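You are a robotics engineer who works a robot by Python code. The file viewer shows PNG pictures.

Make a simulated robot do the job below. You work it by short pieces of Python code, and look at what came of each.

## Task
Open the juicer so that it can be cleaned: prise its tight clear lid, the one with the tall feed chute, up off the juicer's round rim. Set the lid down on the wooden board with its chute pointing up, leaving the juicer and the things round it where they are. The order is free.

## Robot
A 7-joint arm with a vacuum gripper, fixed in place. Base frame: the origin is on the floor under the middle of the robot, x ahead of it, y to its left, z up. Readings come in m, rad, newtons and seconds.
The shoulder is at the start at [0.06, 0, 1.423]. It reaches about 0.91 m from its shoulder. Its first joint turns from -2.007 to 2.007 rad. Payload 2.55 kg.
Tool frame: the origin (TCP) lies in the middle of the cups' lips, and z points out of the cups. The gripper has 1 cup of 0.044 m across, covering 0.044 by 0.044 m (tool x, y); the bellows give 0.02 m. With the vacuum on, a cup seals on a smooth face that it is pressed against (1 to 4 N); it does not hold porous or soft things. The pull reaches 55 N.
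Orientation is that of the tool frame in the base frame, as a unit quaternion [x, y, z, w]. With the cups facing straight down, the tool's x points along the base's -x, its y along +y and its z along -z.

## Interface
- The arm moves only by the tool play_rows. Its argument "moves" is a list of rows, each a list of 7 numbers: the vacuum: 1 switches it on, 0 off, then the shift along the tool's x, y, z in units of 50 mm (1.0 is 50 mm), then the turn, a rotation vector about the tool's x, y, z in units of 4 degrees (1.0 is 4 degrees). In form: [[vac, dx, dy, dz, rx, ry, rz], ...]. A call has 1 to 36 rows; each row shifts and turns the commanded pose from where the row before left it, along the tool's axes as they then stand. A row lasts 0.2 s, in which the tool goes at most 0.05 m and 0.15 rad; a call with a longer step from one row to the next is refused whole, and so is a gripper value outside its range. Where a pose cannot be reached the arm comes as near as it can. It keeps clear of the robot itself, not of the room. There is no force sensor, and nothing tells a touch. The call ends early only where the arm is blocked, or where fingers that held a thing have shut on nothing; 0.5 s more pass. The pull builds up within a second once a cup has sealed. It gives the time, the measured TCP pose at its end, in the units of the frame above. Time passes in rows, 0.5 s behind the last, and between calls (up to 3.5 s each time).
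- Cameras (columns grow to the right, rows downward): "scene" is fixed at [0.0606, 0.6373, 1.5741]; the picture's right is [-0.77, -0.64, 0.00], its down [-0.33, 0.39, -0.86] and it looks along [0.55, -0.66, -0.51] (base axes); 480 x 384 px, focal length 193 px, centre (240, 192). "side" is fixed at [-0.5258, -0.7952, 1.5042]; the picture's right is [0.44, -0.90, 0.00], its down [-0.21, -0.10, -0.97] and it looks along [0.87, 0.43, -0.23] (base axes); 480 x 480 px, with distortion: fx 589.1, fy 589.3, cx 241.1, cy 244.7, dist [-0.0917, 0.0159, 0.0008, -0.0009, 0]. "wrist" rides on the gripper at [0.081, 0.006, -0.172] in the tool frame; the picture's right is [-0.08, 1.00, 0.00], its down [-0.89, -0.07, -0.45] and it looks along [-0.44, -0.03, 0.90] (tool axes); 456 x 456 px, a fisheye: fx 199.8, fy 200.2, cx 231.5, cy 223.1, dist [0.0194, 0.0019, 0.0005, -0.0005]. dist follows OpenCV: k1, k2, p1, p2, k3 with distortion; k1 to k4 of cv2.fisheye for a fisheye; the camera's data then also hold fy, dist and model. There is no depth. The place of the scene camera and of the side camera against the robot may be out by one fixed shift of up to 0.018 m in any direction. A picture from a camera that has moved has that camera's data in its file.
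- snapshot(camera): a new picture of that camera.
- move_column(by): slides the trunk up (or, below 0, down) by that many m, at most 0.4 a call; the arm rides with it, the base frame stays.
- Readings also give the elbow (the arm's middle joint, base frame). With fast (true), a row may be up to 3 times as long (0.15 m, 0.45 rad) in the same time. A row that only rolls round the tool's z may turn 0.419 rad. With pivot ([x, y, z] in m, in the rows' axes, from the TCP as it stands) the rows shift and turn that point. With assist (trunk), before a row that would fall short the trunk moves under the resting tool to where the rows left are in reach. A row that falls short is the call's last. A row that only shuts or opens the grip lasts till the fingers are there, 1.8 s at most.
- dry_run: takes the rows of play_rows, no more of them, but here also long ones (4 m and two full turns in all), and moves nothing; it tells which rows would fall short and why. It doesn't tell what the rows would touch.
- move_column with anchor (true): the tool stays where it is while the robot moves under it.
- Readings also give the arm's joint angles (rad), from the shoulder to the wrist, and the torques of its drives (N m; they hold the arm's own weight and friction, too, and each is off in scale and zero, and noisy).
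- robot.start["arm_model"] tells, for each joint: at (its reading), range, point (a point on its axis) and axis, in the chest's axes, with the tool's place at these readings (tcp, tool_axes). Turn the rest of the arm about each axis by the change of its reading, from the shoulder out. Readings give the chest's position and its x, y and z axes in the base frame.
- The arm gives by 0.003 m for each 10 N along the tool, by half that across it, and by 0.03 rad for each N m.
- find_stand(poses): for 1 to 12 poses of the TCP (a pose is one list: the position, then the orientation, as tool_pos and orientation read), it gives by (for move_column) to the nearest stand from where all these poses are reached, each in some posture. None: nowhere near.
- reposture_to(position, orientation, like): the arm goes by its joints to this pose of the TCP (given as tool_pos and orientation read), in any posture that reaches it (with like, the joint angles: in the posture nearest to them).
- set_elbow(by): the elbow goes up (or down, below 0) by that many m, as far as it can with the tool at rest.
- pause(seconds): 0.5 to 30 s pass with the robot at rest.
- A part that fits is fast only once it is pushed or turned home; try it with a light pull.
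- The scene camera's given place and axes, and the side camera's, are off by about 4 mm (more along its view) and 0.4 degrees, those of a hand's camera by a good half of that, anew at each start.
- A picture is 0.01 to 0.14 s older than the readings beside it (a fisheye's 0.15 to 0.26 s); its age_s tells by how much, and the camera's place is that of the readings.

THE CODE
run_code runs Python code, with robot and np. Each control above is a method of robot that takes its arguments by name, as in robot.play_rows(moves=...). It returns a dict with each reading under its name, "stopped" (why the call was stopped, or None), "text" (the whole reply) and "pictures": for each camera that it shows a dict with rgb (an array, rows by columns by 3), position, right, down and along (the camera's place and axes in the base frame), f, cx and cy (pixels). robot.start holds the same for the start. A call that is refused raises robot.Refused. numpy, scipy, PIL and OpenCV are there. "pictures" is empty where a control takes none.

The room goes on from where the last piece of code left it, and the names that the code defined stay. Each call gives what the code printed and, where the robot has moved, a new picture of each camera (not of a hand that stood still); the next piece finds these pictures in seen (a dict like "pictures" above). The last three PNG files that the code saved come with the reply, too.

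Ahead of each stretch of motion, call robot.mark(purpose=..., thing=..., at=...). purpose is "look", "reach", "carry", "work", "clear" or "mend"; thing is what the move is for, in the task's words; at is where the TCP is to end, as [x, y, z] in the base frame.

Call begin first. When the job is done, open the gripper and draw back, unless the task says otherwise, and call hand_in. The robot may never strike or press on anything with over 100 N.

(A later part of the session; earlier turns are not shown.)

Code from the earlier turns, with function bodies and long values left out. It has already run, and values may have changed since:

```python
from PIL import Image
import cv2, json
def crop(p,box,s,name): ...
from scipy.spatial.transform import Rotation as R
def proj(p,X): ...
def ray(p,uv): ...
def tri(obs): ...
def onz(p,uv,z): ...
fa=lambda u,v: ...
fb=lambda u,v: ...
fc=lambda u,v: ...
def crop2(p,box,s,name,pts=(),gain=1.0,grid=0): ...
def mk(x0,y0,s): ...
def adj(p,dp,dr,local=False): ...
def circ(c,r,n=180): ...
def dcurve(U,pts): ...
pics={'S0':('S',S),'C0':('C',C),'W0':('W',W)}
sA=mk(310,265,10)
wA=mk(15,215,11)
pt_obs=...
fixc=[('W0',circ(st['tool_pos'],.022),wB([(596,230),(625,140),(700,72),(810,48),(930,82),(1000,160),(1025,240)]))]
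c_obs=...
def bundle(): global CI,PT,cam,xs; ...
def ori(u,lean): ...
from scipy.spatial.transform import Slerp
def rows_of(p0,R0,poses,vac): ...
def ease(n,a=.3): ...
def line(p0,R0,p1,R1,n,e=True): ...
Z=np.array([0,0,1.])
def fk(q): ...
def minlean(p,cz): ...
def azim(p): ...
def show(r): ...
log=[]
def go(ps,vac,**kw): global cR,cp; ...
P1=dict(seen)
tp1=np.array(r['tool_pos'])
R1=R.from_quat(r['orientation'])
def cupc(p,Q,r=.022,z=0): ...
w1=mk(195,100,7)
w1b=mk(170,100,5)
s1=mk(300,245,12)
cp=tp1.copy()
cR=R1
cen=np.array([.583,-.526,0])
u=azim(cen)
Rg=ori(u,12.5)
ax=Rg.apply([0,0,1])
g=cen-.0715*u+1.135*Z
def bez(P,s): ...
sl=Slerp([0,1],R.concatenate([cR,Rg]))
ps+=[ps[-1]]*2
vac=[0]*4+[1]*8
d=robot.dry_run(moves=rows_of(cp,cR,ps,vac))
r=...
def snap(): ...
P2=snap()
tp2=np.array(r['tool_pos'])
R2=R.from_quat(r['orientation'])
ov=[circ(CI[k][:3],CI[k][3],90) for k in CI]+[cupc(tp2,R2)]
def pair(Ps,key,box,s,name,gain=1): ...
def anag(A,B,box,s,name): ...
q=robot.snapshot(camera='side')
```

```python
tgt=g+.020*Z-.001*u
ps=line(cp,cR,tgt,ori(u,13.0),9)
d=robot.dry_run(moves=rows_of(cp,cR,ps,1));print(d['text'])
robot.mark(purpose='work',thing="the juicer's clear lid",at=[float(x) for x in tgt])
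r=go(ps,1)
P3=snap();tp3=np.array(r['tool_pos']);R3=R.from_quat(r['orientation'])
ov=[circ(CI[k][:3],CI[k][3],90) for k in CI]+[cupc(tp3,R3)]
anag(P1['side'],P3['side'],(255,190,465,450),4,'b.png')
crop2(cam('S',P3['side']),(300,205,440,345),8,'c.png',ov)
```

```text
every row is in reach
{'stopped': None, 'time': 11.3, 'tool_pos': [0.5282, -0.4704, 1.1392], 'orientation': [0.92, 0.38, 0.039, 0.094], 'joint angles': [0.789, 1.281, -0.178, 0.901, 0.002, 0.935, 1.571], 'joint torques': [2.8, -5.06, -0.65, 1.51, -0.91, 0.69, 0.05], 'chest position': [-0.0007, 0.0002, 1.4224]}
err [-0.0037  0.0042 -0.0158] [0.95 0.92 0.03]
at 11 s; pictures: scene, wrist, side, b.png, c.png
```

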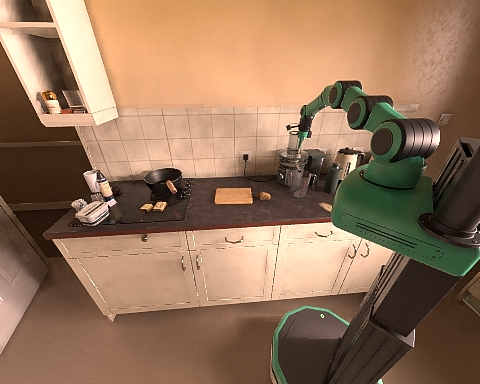

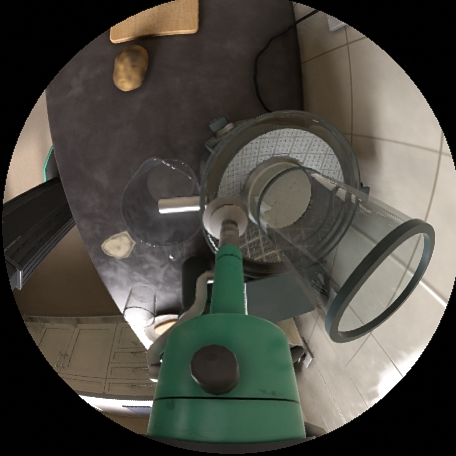

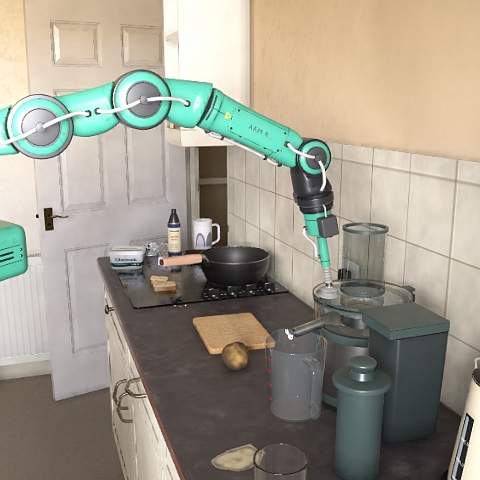

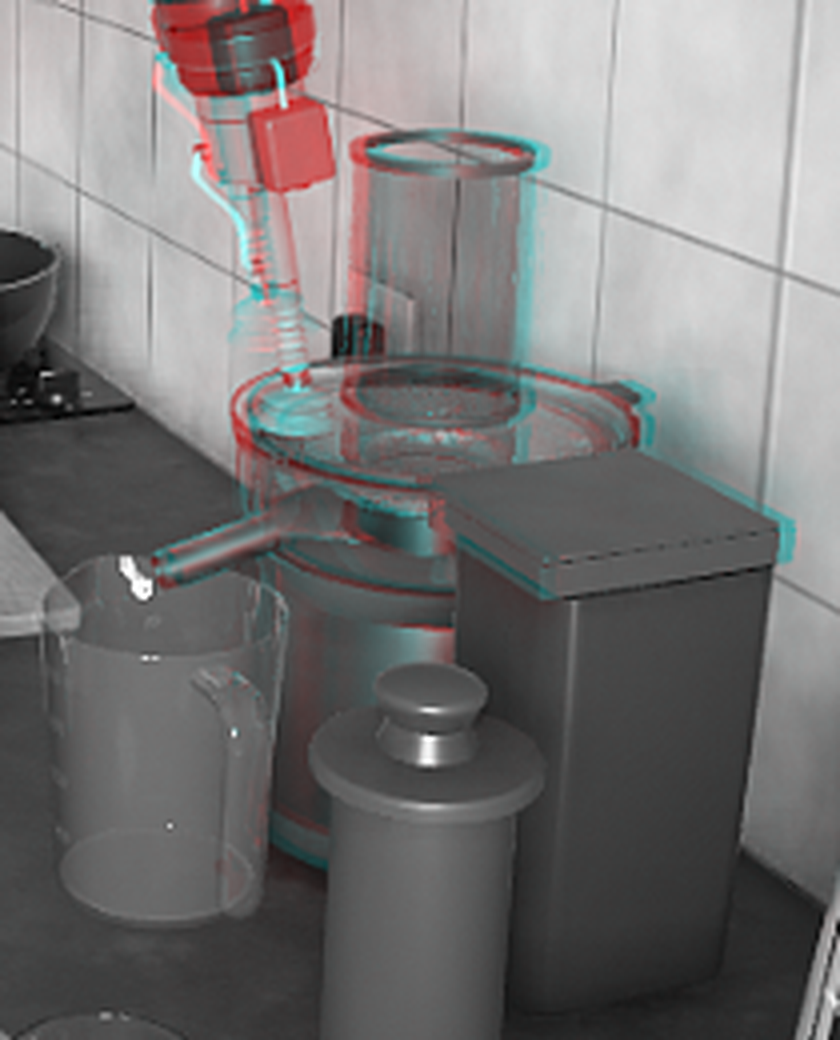

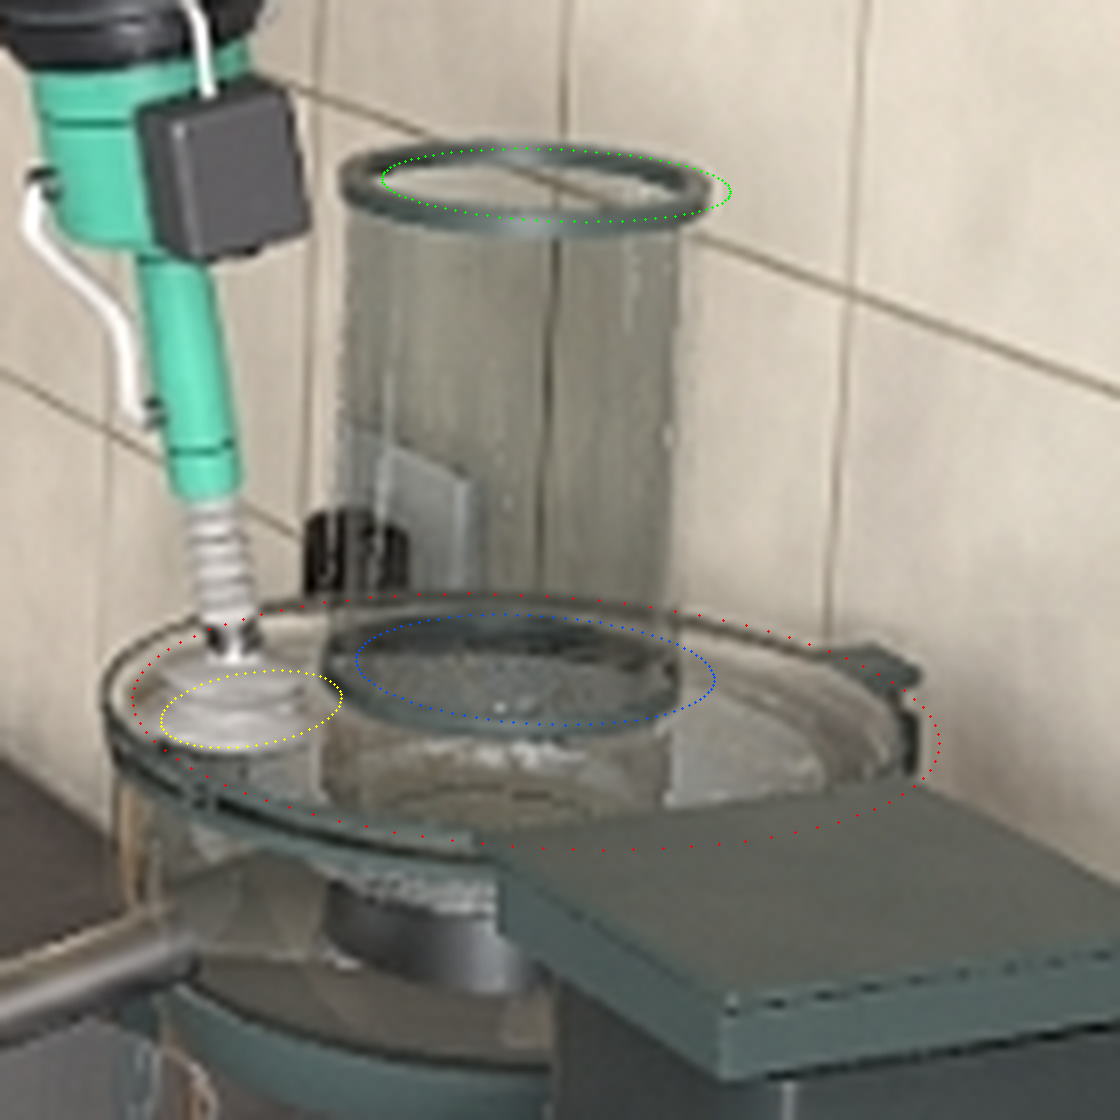

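```python
pair([P1,P2,P3],'side',(305,360,355,420),8,'a.png',1.5)
pair([P1,P2,P3],'wrist',(195,185,265,265),6,'b.png',1.5)
pair([P1,P2,P3],'scene',(268,125,318,195),8,'c.png',1.3)
def jac(q):
    p0,M0=fk(q);J=[]
    for i in range(7):
        d=np.zeros(7);d[i]=1e-5;p,M=fk(q+d);J.append(np.r_[(p-p0),R.from_matrix(M@M0.T).as_rotvec()]/1e-5)
    return np.array(J).T
for r_ in log:
    q=np.array(r_['joint angles']);p,M=fk(q);A=np.array(r_['chest axes']).T
    print((A@p+r_['chest position']).round(4),r_['tool_pos'],r_['chest axes'][2],r_['joint torques'])
    J=jac(q);dt=np.array(r_['joint torques'])-np.array(log[0]['joint torques'])
    F=np.linalg.lstsq(-J[:3].T,dt,rcond=None)[0];print(' F on tool',F.round(1),'along u',(F@u).round(1),(dt+J[:3].T@F).round(2))
print(log[-1]['text'])
```

```text
[ 0.5124 -0.4597  1.1858] [0.5129, -0.4585, 1.1846] [0.001, -0.0006, 1.0] [0.32, -17.9, -11.19, -5.4, 0.04, -0.3, 0.02]
 F on tool [0. 0. 0.] along u 0.0 [0. 0. 0. 0. 0. 0. 0.]
[ 0.5318 -0.4769  1.1333] [0.5333, -0.4747, 1.135] [-0.0017, 0.0031, 1.0] [3.92, 11.29, 13.28, 11.04, -1.25, 1.34, 0.04]
 F on tool [ 3.2  4.3 45.2] along u -0.8 [-0.02 -1.03  1.19  0.32 -0.07 -0.76  0.02]
[ 0.5266 -0.4717  1.1382] [0.5282, -0.4704, 1.1392] [0.0006, 0.0006, 1.0] [2.8, -5.06, -0.65, 1.51, -0.91, 0.69, 0.05]
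 F on tool [ 2.6  2.7 19.8] along u -0.0 [-0.04 -0.25  0.42 -0.12 -0.11 -0.08  0.03]
time: 11.3
tool_pos: [0.5282, -0.4704, 1.1392]
orientation: [0.92, 0.38, 0.039, 0.094]
joint angles: [0.789, 1.281, -0.178, 0.901, 0.002, 0.935, 1.571]
joint torques: [2.8, -5.06, -0.65, 1.51, -0.91, 0.69, 0.05]
elbow: [0.2762, -0.2215, 1.5083]
joints allow a turn about the tool's z of: [1.396, -4.538]
trunk travel left (down, up): [-0.975, 0.015]
chest position: [-0.0007, 0.0002, 1.4224]
chest axes: [[1.0, -0.0001, -0.0006], [0.0001, 1.0, -0.0006], [0.0006, 0.0006, 1.0]]
at 11 s; pictures: a.png, b.png, c.png
```

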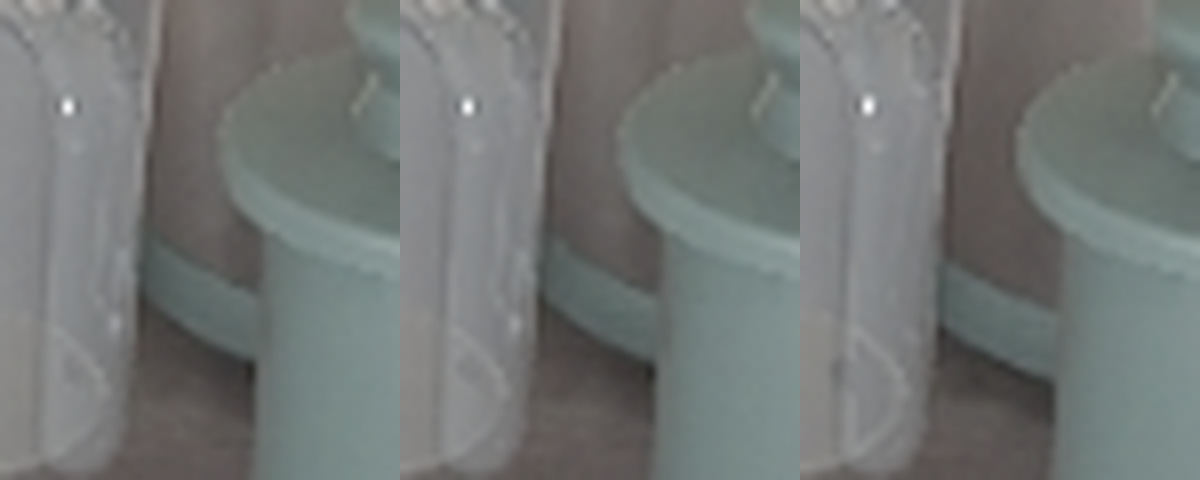

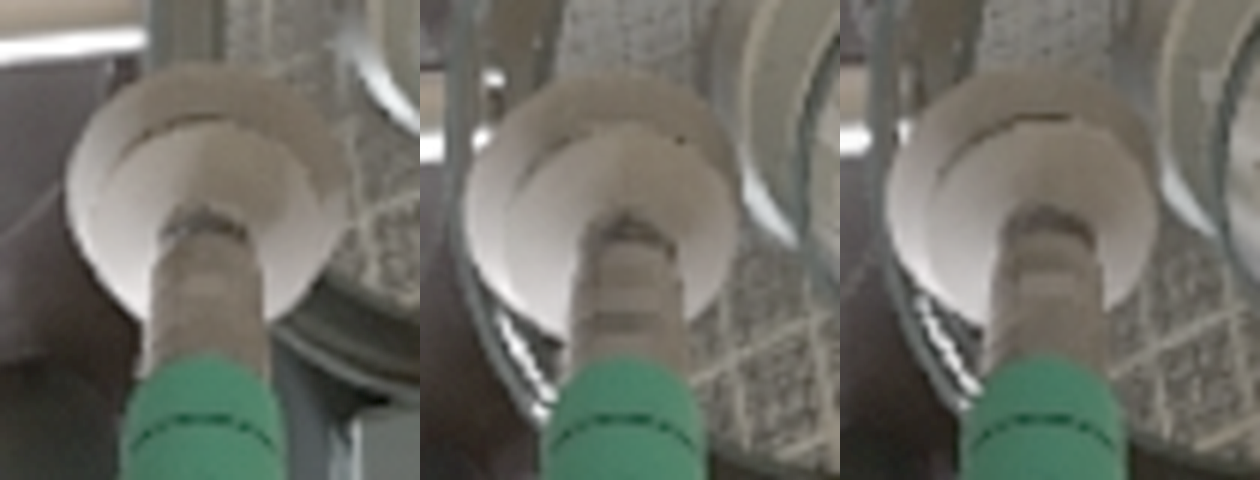

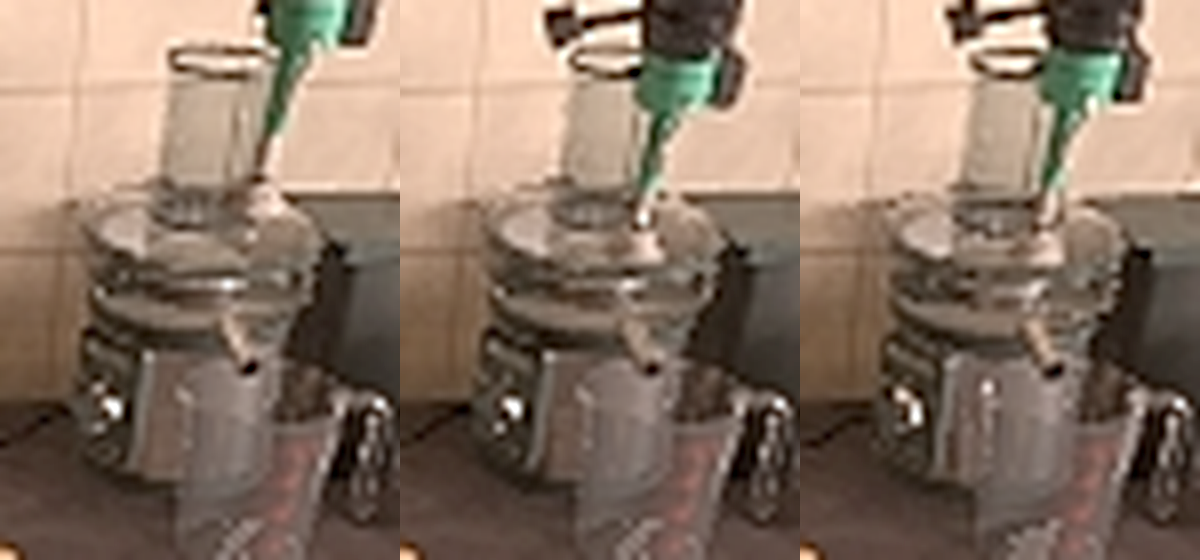

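```python
def force(r_):
    q=np.array(r_['joint angles']);J=jac(q);dt=np.array(r_['joint torques'])-np.array(log[0]['joint torques'])
    F=np.linalg.lstsq(-J[:3].T,dt,rcond=None)[0];print(' F',F.round(1),'along u',(F@u).round(1),(dt+J[:3].T@F).round(2))
r=robot.pause(seconds=.5);show(r);force(r)
P4=snap()
anag(P3['side'],P4['side'],(255,190,465,450),4,'b.png')
```

```text
{'stopped': None, 'time': 11.8, 'tool_pos': [0.5282, -0.4704, 1.1396], 'orientation': [0.92, 0.38, 0.039, 0.094], 'joint angles': [0.789, 1.281, -0.178, 0.901, 0.002, 0.937, 1.571], 'joint torques': [2.74, -4.89, -0.39, 1.76, -0.9, 0.46, 0.05], 'chest position': [-0.0007, 0.0003, 1.4225]}
err [-0.0037  0.0042 -0.0154] [0.95 0.92 0.03]
 F [ 2.4  2.8 20.3] along u -0.3 [-0.04 -0.38  0.49  0.04 -0.11 -0.25  0.03]
at 12 s; pictures: scene, wrist, side, b.png
```

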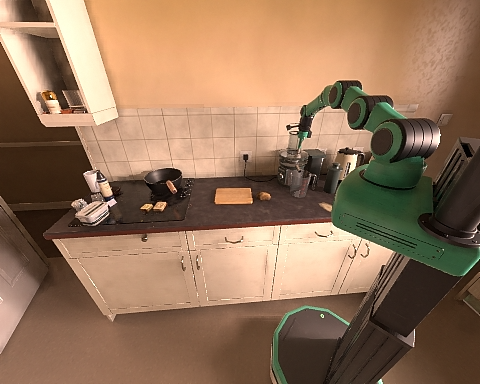

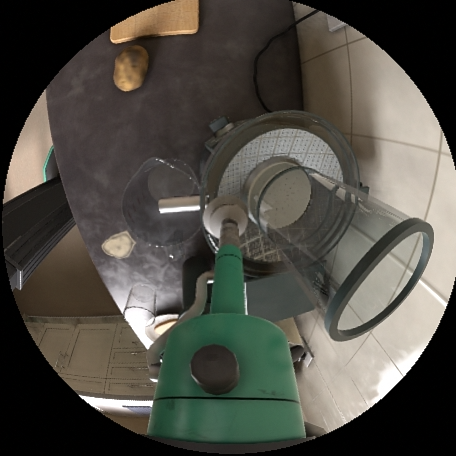

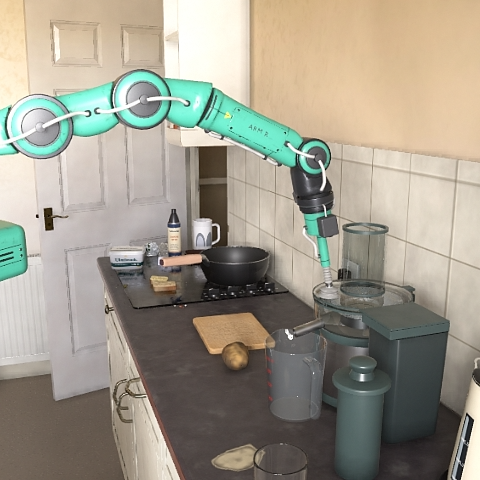

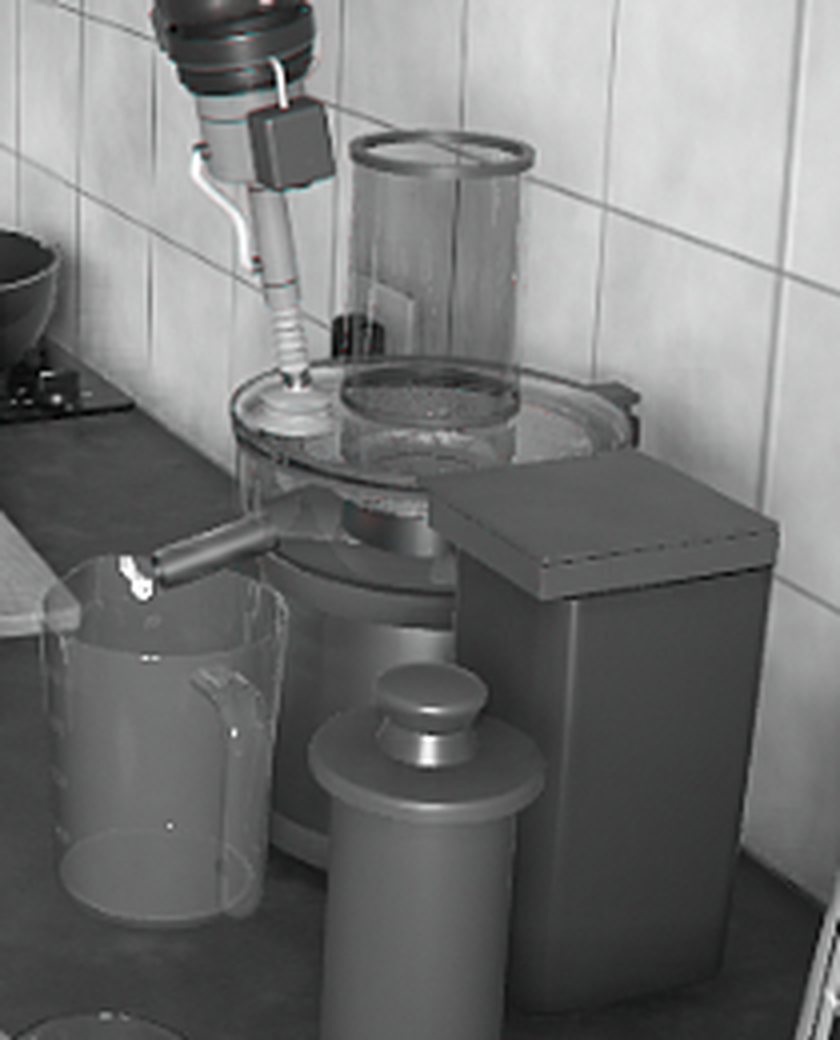

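```python
tgt=cp+.008*Z+.003*u
ps=line(cp,cR,tgt,ori(u,13.6),4)
d=robot.dry_run(moves=rows_of(cp,cR,ps,1));print(d['text'])
robot.mark(purpose='work',thing="the juicer's clear lid",at=[float(x) for x in tgt])
r=go(ps,1);force(r)
def look(r):
    P=snap();tp=np.array(r['tool_pos']);Q=R.from_quat(r['orientation'])
    ov=[circ(CI[k][:3],CI[k][3],90) for k in CI]+[cupc(tp,Q)]
    anag(P1['side'],P['side'],(255,170,465,450),4,'b.png')
    crop2(cam('S',P['side']),(300,195,450,345),7,'c.png',ov);return P
P5=look(r)
```

```text
every row is in reach
{'stopped': None, 'time': 13.0, 'tool_pos': [0.5262, -0.4682, 1.1405], 'orientation': [0.92, 0.379, 0.036, 0.092], 'joint angles': [0.789, 1.274, -0.176, 0.902, -0.002, 0.942, 1.574], 'joint torques': [2.55, -8.34, -3.98, -0.96, -0.9, -0.68, 0.03], 'chest position': [-0.0003, -0.0001, 1.4224]}
err [-0.0078  0.0085 -0.0225] [ 1.46  1.74 -0.1 ]
 F [-0.5  5.4 16.4] along u -4.1 [-0.06 -0.16  0.15  0.1  -0.18 -0.16  0.01]
at 13 s; pictures: scene, wrist, side, b.png, c.png
```

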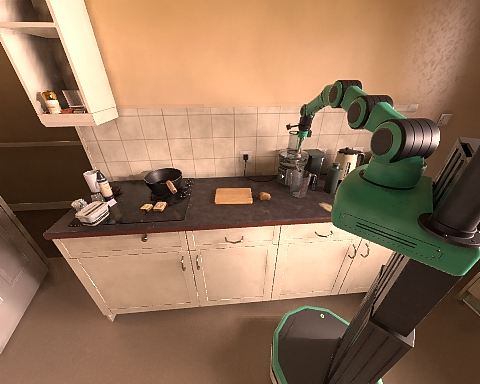

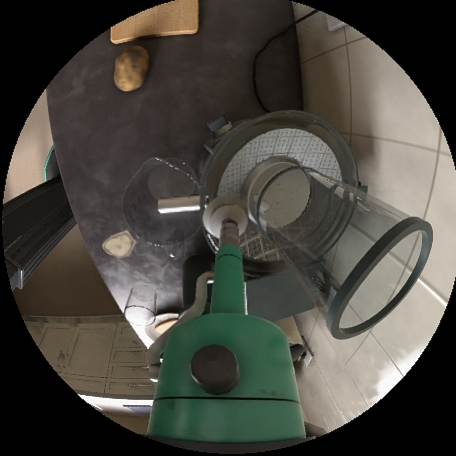

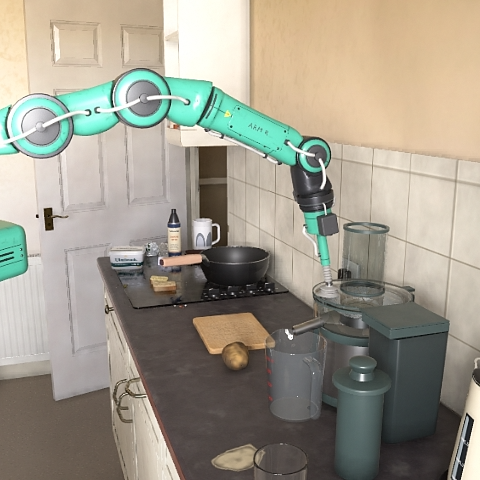

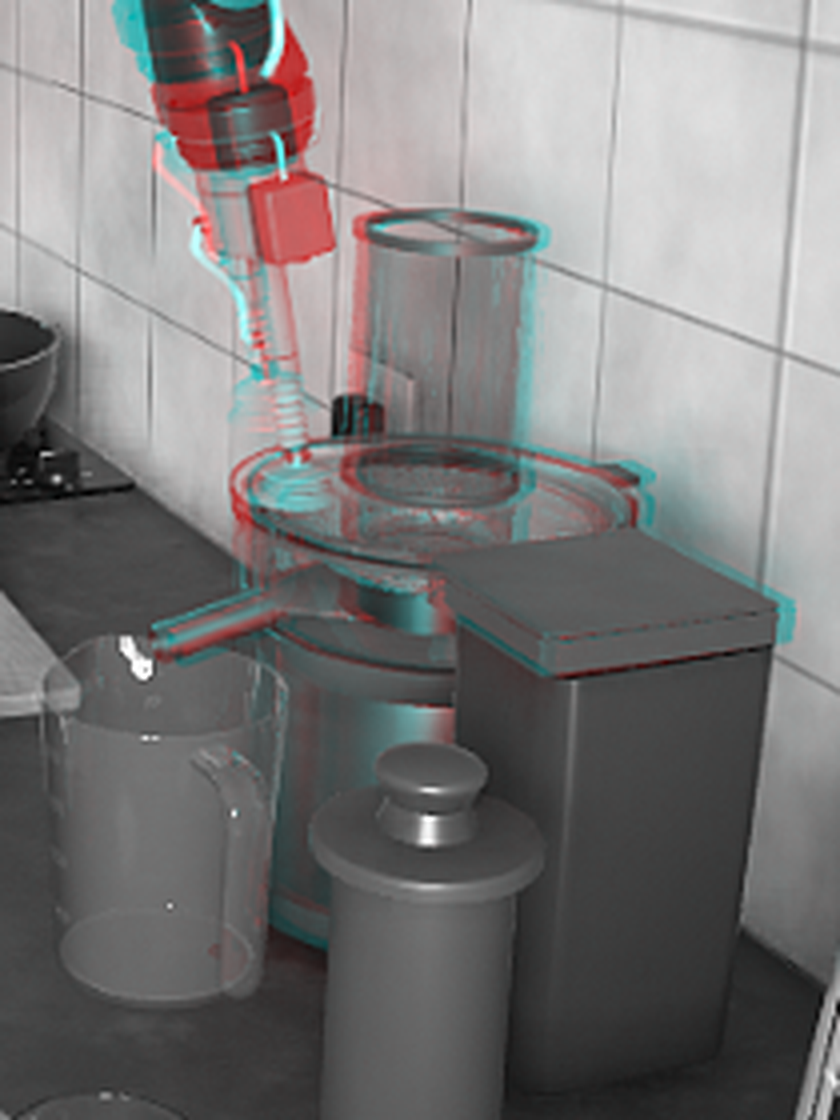

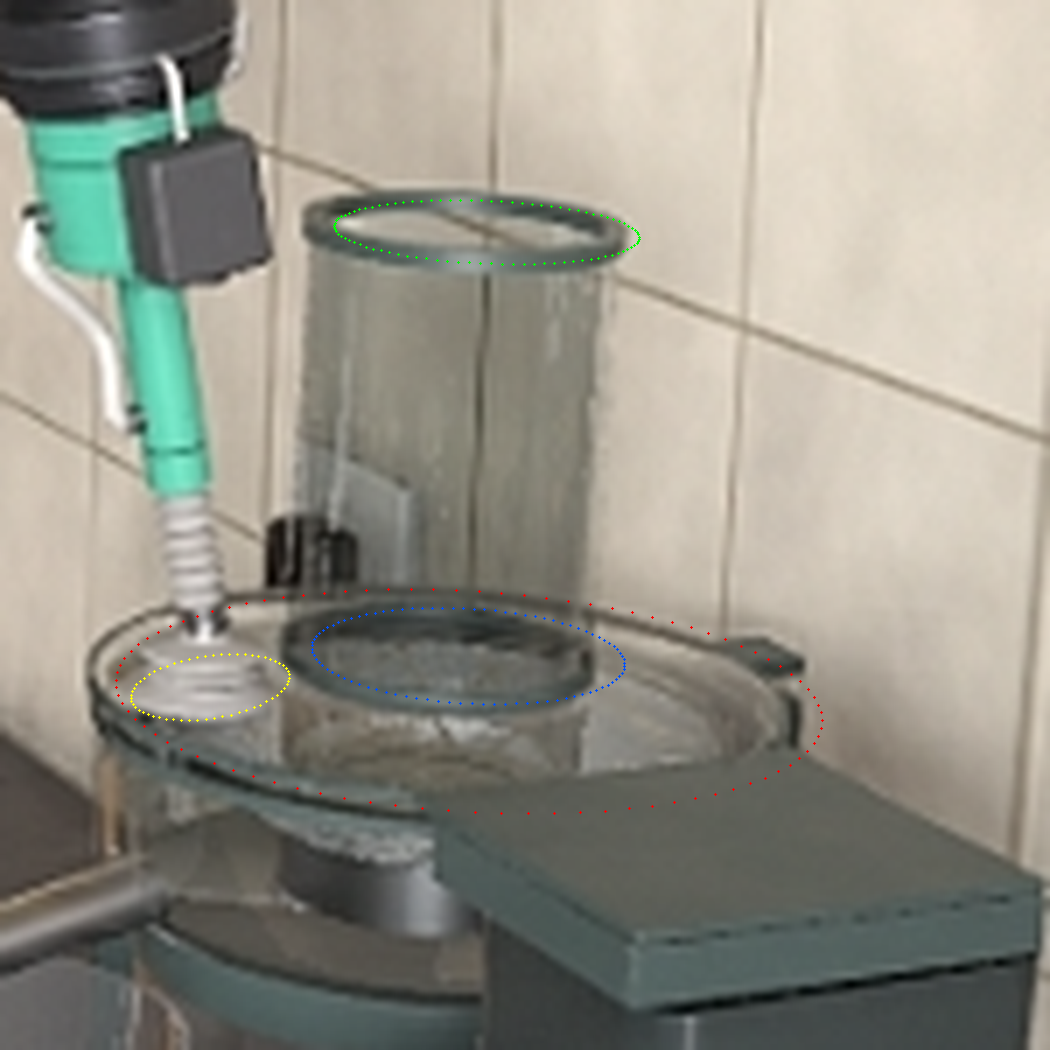

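```python
pair([P1,P3,P5],'side',(308,275,348,325),11,'a.png',1.2)
def shift(A,B,box):
    a=A['rgb'].astype(np.float32).mean(2);b=B['rgb'].astype(np.float32).mean(2);k=8
    x0,y0,x1,y1=box;m=12
    T=cv2.resize(a[y0:y1,x0:x1],None,fx=k,fy=k,interpolation=cv2.INTER_CUBIC);I=cv2.resize(b[y0-m:y1+m,x0-m:x1+m],None,fx=k,fy=k,interpolation=cv2.INTER_CUBIC)
    res=cv2.matchTemplate(I,T,cv2.TM_CCOEFF_NORMED);_,v,_,l=cv2.minMaxLoc(res);return (l[0]/k-m,l[1]/k-m,round(v,2))
boxes={'ctopL':(343,222,356,235),'ctopR':(383,222,396,235),'collarR':(378,281,392,298),'tab':(404,282,421,292),'rimL':(315,292,330,306),'rimF':(338,304,358,317),'spout':(296,324,312,337),'hoodC':(388,326,402,341),'hoodR':(444,316,457,330),'band':(328,326,350,344)}
for k,b in boxes.items(): print(k,[shift(P1['side'],P['side'],b) for P in(P2,P3,P5)])
crop2(P5['wrist'],(100,60,400,360),4,'b.png',gain=1.6)
crop2(P1['wrist'],(170,200,350,350),6,'c.png',gain=1.8)
```

```text
ctopL [(-2.0, 0.0, 0.99), (-3.875, 0.375, 0.97), (-3.125, -0.375, 0.97)]
ctopR [(-1.875, -0.375, 0.98), (-4.0, 0.25, 0.98), (-3.25, 0.0, 0.99)]
collarR [(-1.25, -0.625, 0.97), (-3.875, 0.375, 0.97), (-4.125, 0.5, 0.97)]
tab [(-1.25, -0.875, 0.98), (-3.875, 0.375, 0.97), (-4.0, 0.875, 0.96)]
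rimL [(-1.5, 0.0, 0.81), (-4.5, -0.125, 0.76), (-4.75, -1.125, 0.79)]
rimF [(-1.375, 0.125, 0.91), (-4.0, 0.625, 0.91), (-4.875, -0.5, 0.89)]
spout [(-1.0, 0.625, 0.96), (-3.375, 0.5, 0.87), (-4.375, -1.0, 0.88)]
hoodC [(-1.125, 0.125, 0.89), (-4.5, 0.875, 0.84), (-4.375, 0.0, 0.83)]
hoodR [(-1.25, -0.5, 0.98), (-4.0, 0.625, 0.98), (-4.25, 0.625, 0.97)]
band [(-1.0, 0.25, 0.95), (-2.625, 1.125, 0.8), (-4.5, -0.25, 0.83)]
at 13 s; pictures: a.png, b.png, c.png
```

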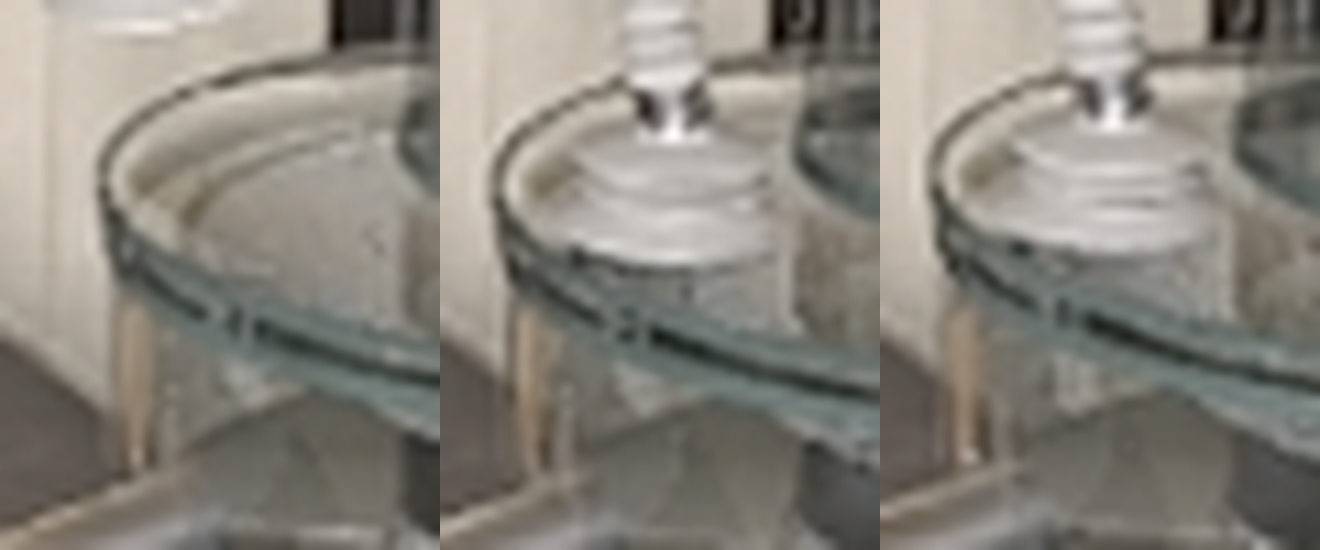

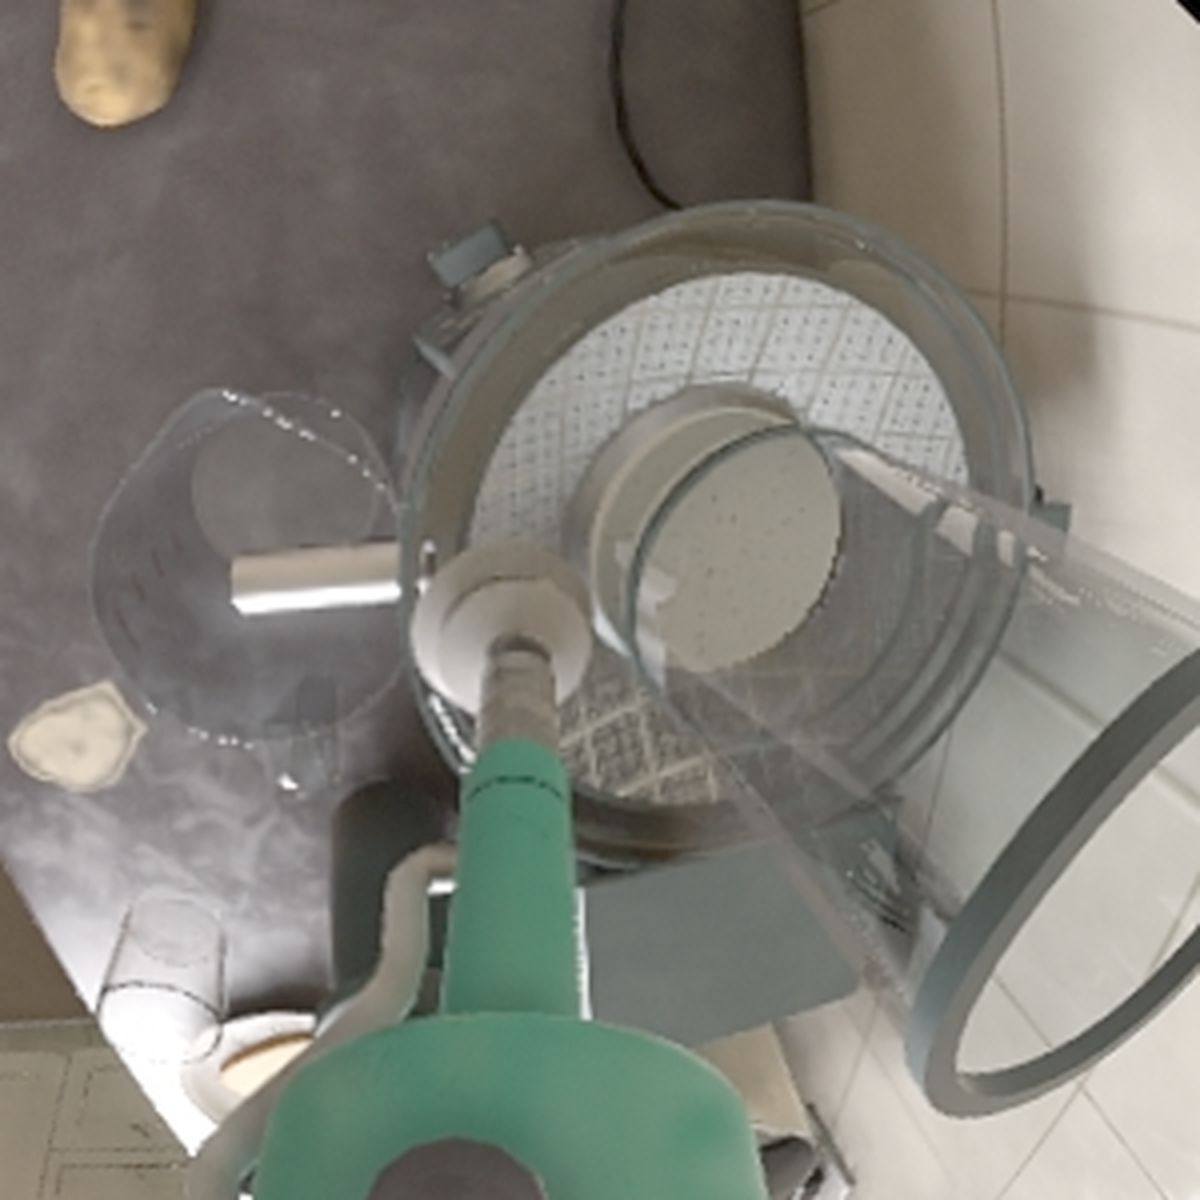

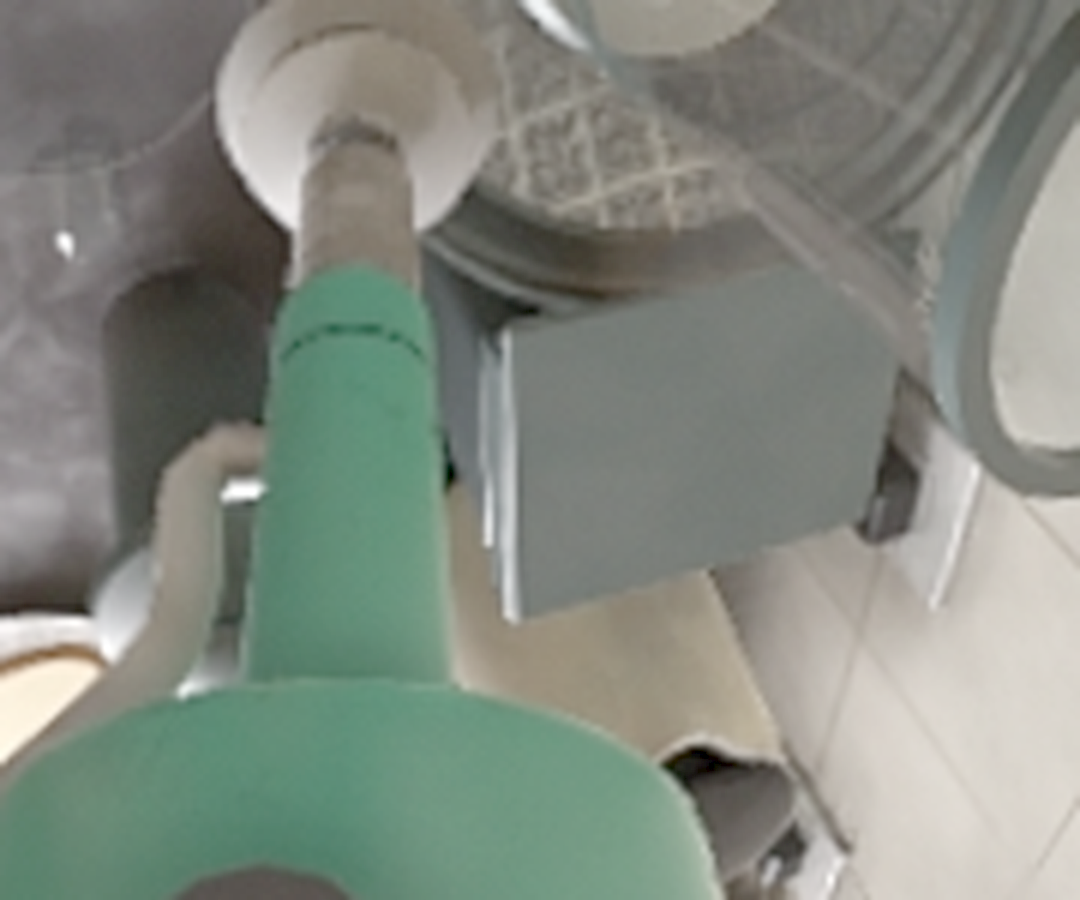

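```python
tp5=np.array(r['tool_pos'])
tgt=tp5-.0025*Z-.002*u
ps=line(cp,cR,tgt,ori(u,11.3),6)
d=robot.dry_run(moves=rows_of(cp,cR,ps,1));print(d['text'])
robot.mark(purpose='mend',thing="the juicer",at=[float(x) for x in tgt])
r=go(ps,1);force(r)
P6=look(r)
for k,b in boxes.items(): print(k,[shift(P1['side'],P['side'],b) for P in(P3,P5,P6)])
```

```text
every row is in reach
{'stopped': None, 'time': 14.8, 'tool_pos': [0.5247, -0.4668, 1.1388], 'orientation': [0.92, 0.378, 0.037, 0.092], 'joint angles': [0.789, 1.271, -0.168, 0.913, 0.0, 0.929, 1.573], 'joint torques': [2.64, 5.53, 8.31, 8.19, -0.75, 1.74, 0.05], 'chest position': [-0.0009, 0.0025, 1.4229]}
err [-0.0001 -0.      0.0008] [-0.12 -0.   -0.19]
 F [ 4.2  0.8 35.4] along u 2.4 [-0.01 -0.59  0.68  0.19 -0.02 -0.48  0.03]
ctopL [(-3.875, 0.375, 0.97), (-3.125, -0.375, 0.97), (-6.375, 0.625, 0.96)]
ctopR [(-4.0, 0.25, 0.98), (-3.25, 0.0, 0.99), (-6.125, 0.375, 0.97)]
collarR [(-3.875, 0.375, 0.97), (-4.125, 0.5, 0.97), (-6.0, 0.5, 0.97)]
tab [(-3.875, 0.375, 0.97), (-4.0, 0.875, 0.96), (-6.0, 0.5, 0.96)]
rimL [(-4.5, -0.125, 0.76), (-4.75, -1.125, 0.79), (-6.5, 0.25, 0.74)]
rimF [(-4.0, 0.625, 0.91), (-4.875, -0.5, 0.89), (-6.25, 0.875, 0.93)]
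spout [(-3.375, 0.5, 0.87), (-4.375, -1.0, 0.88), (-0.75, -1.0, 0.81)]
hoodC [(-4.5, 0.875, 0.84), (-4.375, 0.0, 0.83), (-6.625, 1.25, 0.85)]
hoodR [(-4.0, 0.625, 0.98), (-4.25, 0.625, 0.97), (-6.0, 0.75, 0.96)]
band [(-2.625, 1.125, 0.8), (-4.5, -0.25, 0.83), (-6.125, 0.875, 0.8)]
at 15 s; pictures: scene, wrist, side, b.png, c.png
```

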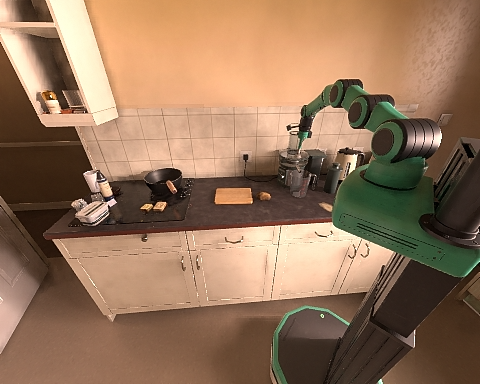

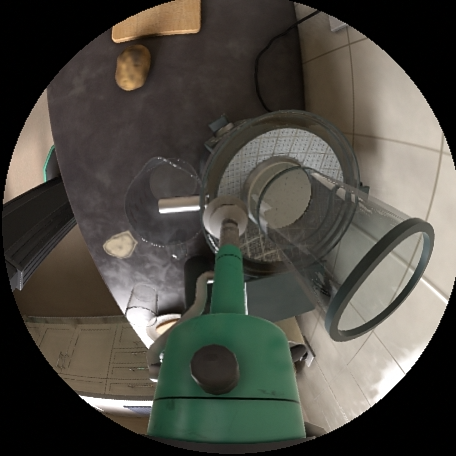

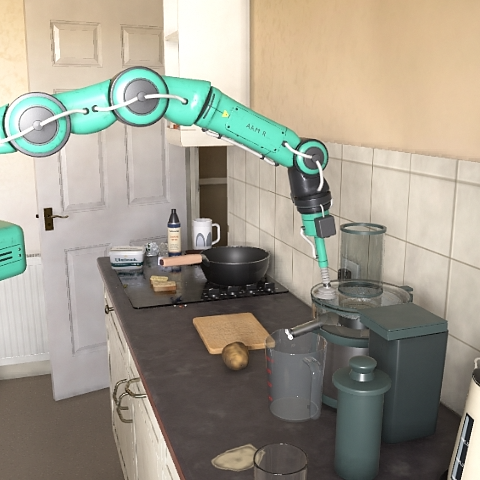

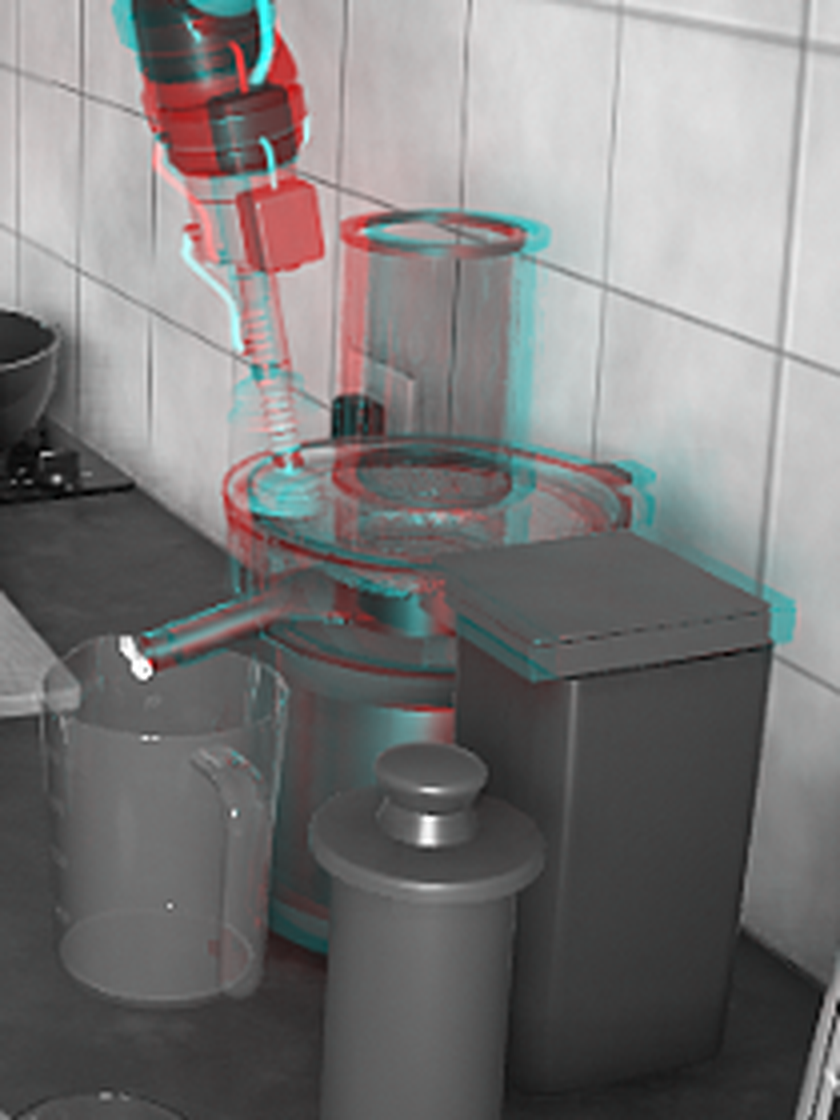

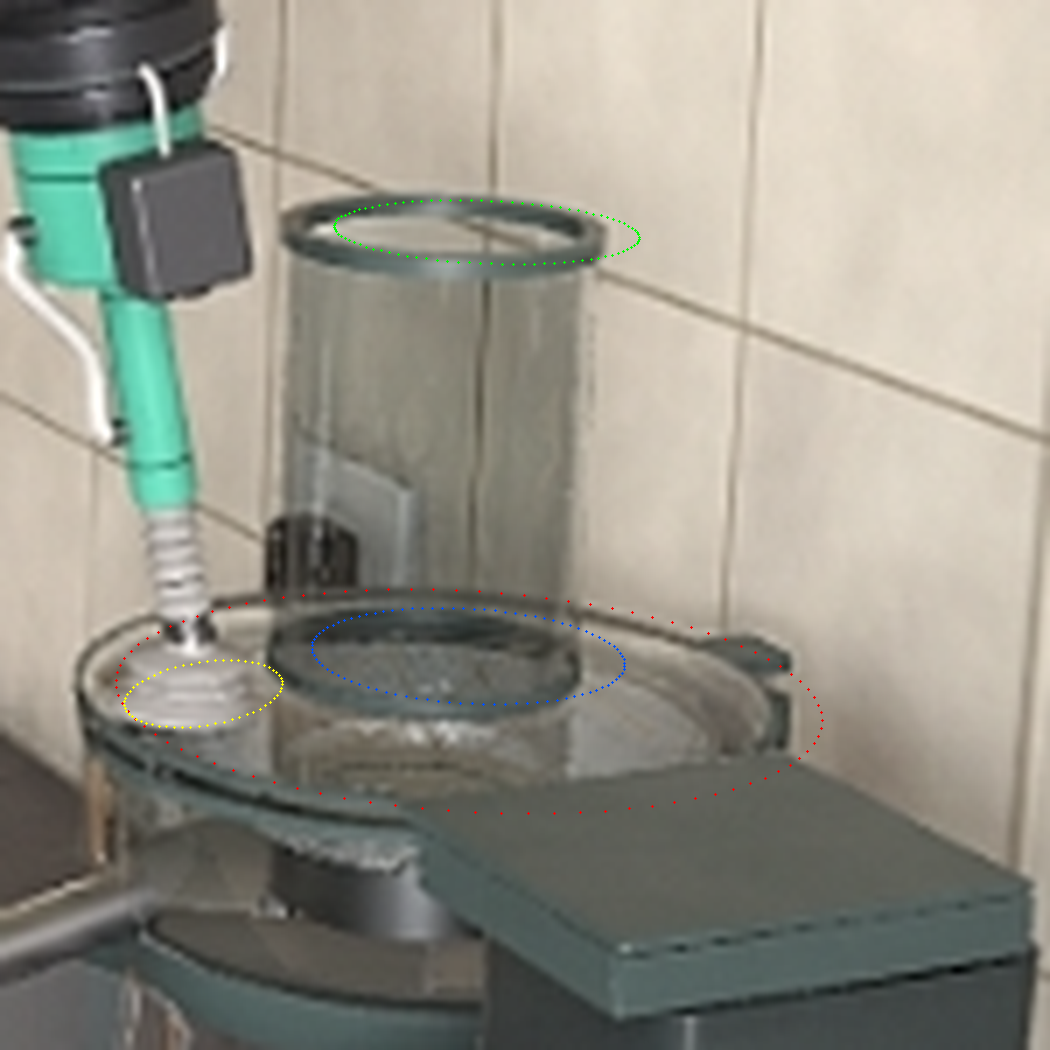

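```python
import math,time
def sim(rows,mu=.4,W=27.,C=(1.93,.94,1.37),t1=.08,t2=.08,ma=(1.5,2.3),pop=99,T=1.0,rb=.085):
    m=W/9.81;I=m*.0075;hc=.105;e=.075;h=.235
    K=np.linalg.inv(np.array([[C[0],C[1]],[C[1],C[2]]])*1e-3);k11,k12,k22=K[0,0],K[0,1],K[1,1]
    wp=np.vstack([[0,0],rows]);dt=4e-4;n=int((len(rows)*.2+T)/dt)
    tt=np.arange(n)*dt;cu=np.interp(tt,np.arange(len(wp))*.2,wp[:,0]);cz=np.interp(tt,np.arange(len(wp))*.2,wp[:,1])
    x=0;z=hc-W/1.2e5;th=0;vx=vz=w=0;au=az=vu=va=0;fu=fz=0;out=[];on=True
    for i in range(n):
        fu+=(cu[i]-fu)*dt/t1;fz+=(cz[i]-fz)*dt/t1;c=math.cos(th);s=math.sin(th)
        rx=-e*c+(h-hc)*s;rz=e*s+(h-hc)*c
        du=au-(x+rx+e);dz=az-(z+rz-h)
        Fu=2e4*du+150*(vu-vx-w*rz);Fz=(2e4*dz+150*(va-vz+w*rx)) if dz>0 else 2500*dz+20*(va-vz+w*rx)
        if not on:Fu=Fz=0
        axl=Fz*c+Fu*s
        if axl>pop:on=False
        fx=Fu;fzz=Fz-W;M=rz*Fu-rx*Fz
        for b in(-rb,rb):
            px=b*c-hc*s;pz=-b*s-hc*c;p=-(z+pz)
            if p>0:
                N=max(0,6e4*p-300*(vz-w*px));f=max(-mu*N,min(mu*N,-1200*(vx+w*pz)));fx+=f;fzz+=N;M+=pz*f-px*N
        vx+=fx/m*dt;vz+=fzz/m*dt;w+=M/I*dt;x+=vx*dt;z+=vz*dt;th+=w*dt
        eu=fu-au-t2*vu;ez=fz-az-t2*va
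        vu+=(k11*eu+k12*ez-Fu)/ma[0]*dt;va+=(k12*eu+k22*ez-Fz)/ma[1]*dt;au+=vu*dt;az+=va*dt
        out.append((axl,th,x+rb*c-hc*s-rb,az,z-rb*s-hc*c))
    o=np.array(out);Ff=np.convolve(o[:,0],np.ones(100)/100,'same')
    return dict(F=round(Ff.max(),1),tilt=round(np.degrees(o[:,1].max()),1),tend=round(np.degrees(o[-1,1]),1),slide=round(o[-1,2]*1e3),lift=round(o[:,3].max()*1e3),air=round(o[:,4].max()*1e3))
fmt=lambda d:' '.join(f'{k}={float(v):g}' for k,v in d.items())
A=dict();B=dict(mu=1,W=24.,C=(.8,.84,1.52))
for nm,kw in(('A',A),('B',B)):
    print(nm,'slow',fmt(sim([(0,.024*i/8) for i in range(1,9)],**kw)))
    for dz in(.05,.07,.09,.12):
        for k in(0,.3,.6):
            print(nm,dz,k,fmt(sim([(k*dz,dz),(.008,.02)],**kw)),'|',fmt(sim([(k*dz,dz),(.008,.02)],t1=.14,t2=.04,**kw)))
```

```text
A slow F=18.9 tilt=0.3 tend=0.3 slide=-13 lift=2 air=0
A 0.05 0 F=22.8 tilt=5.4 tend=4.2 slide=-26 lift=13 air=0 | F=22.3 tilt=5.1 tend=3.7 slide=-24 lift=13 air=0
A 0.05 0.3 F=22.2 tilt=4.9 tend=2.3 slide=-17 lift=13 air=0 | F=21.5 tilt=3.7 tend=1.8 slide=-15 lift=10 air=0
A 0.05 0.6 F=21.2 tilt=5 tend=0.8 slide=-10 lift=14 air=0 | F=20.4 tilt=3.8 tend=0.4 slide=-7 lift=11 air=0
A 0.07 0 F=24.8 tilt=12.6 tend=11 slide=-52 lift=26 air=0 | F=24.7 tilt=12 tend=10 slide=-48 lift=25 air=0
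A 0.07 0.3 F=24.1 tilt=11.1 tend=7.1 slide=-38 lift=27 air=0 | F=23.8 tilt=9.9 tend=6.2 slide=-34 lift=24 air=0
A 0.07 0.6 F=23.1 tilt=11.2 tend=3.9 slide=-25 lift=27 air=0 | F=22.4 tilt=10 tend=3 slide=-21 lift=25 air=0
A 0.09 0 F=26.7 tilt=23.8 tend=22.8 slide=-94 lift=40 air=0 | F=26.9 tilt=22 tend=20.8 slide=-87 lift=37 air=0
A 0.09 0.3 F=25.8 tilt=19.5 tend=17.1 slide=-73 lift=40 air=0 | F=25.8 tilt=18 tend=15.1 slide=-66 lift=38 air=0
A 0.09 0.6 F=24.9 tilt=19.4 tend=11.5 slide=-54 lift=40 air=0 | F=24.4 tilt=18 tend=9.7 slide=-47 lift=38 air=0
A 0.12 0 F=29.8 tilt=67.6 tend=67.6 slide=-321 lift=52 air=4 | F=30.1 tilt=59.2 tend=59.2 slide=-264 lift=50 air=0
A 0.12 0.3 F=28.8 tilt=54.9 tend=54.9 slide=-239 lift=54 air=4 | F=28.8 tilt=49.7 tend=49.7 slide=-211 lift=51 air=0
A 0.12 0.6 F=27.9 tilt=41 tend=40.5 slide=-166 lift=55 air=5 | F=27.4 tilt=38.5 tend=36.9 slide=-150 lift=53 air=3
B slow F=18.3 tilt=0.1 tend=0.1 slide=-12 lift=1 air=0
B 0.05 0 F=21.3 tilt=5.8 tend=4.8 slide=-19 lift=15 air=1 | F=20.8 tilt=4.1 tend=3.4 slide=-14 lift=11 air=3
B 0.05 0.3 F=20.8 tilt=3.7 tend=2.8 slide=-12 lift=11 air=0 | F=20.3 tilt=2.3 tend=1.7 slide=-9 lift=7 air=0
B 0.05 0.6 F=20.9 tilt=4.1 tend=1.3 slide=-7 lift=12 air=0 | F=20.3 tilt=2.9 tend=0.6 slide=-5 lift=9 air=0
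B 0.07 0 F=22.2 tilt=12.2 tend=11 slide=-42 lift=25 air=1 | F=22.3 tilt=9.6 tend=8.6 slide=-33 lift=22 air=2
B 0.07 0.3 F=22.4 tilt=9.5 tend=8.1 slide=-31 lift=24 air=0 | F=21.5 tilt=7.9 tend=6.4 slide=-24 lift=20 air=0
B 0.07 0.6 F=22.6 tilt=9.9 tend=5.4 slide=-21 lift=25 air=0 | F=22.1 tilt=8.5 tend=4.5 slide=-18 lift=22 air=0
B 0.09 0 F=23.9 tilt=20.6 tend=19.8 slide=-76 lift=36 air=1 | F=23.2 tilt=17.2 tend=16.4 slide=-62 lift=33 air=2
B 0.09 0.3 F=23.8 tilt=17.3 tend=16.2 slide=-62 lift=37 air=0 | F=22.9 tilt=15.2 tend=13.8 slide=-52 lift=34 air=0
B 0.09 0.6 F=23.9 tilt=17.6 tend=12.8 slide=-48 lift=38 air=0 | F=23.7 tilt=16 tend=11.5 slide=-43 lift=36 air=0
B 0.12 0 F=26.2 tilt=61.4 tend=61.4 slide=-282 lift=52 air=3 | F=24.8 tilt=39.5 tend=39.5 slide=-165 lift=50 air=2
B 0.12 0.3 F=26 tilt=49.4 tend=49.4 slide=-216 lift=53 air=3 | F=25.1 tilt=40.1 tend=40.1 slide=-168 lift=51 air=1
B 0.12 0.6 F=25.9 tilt=39.4 tend=38 slide=-158 lift=55 air=6 | F=26 tilt=36.8 tend=35.1 slide=-144 lift=54 air=4
at 15 s; pictures: none, as the robot has not moved
```

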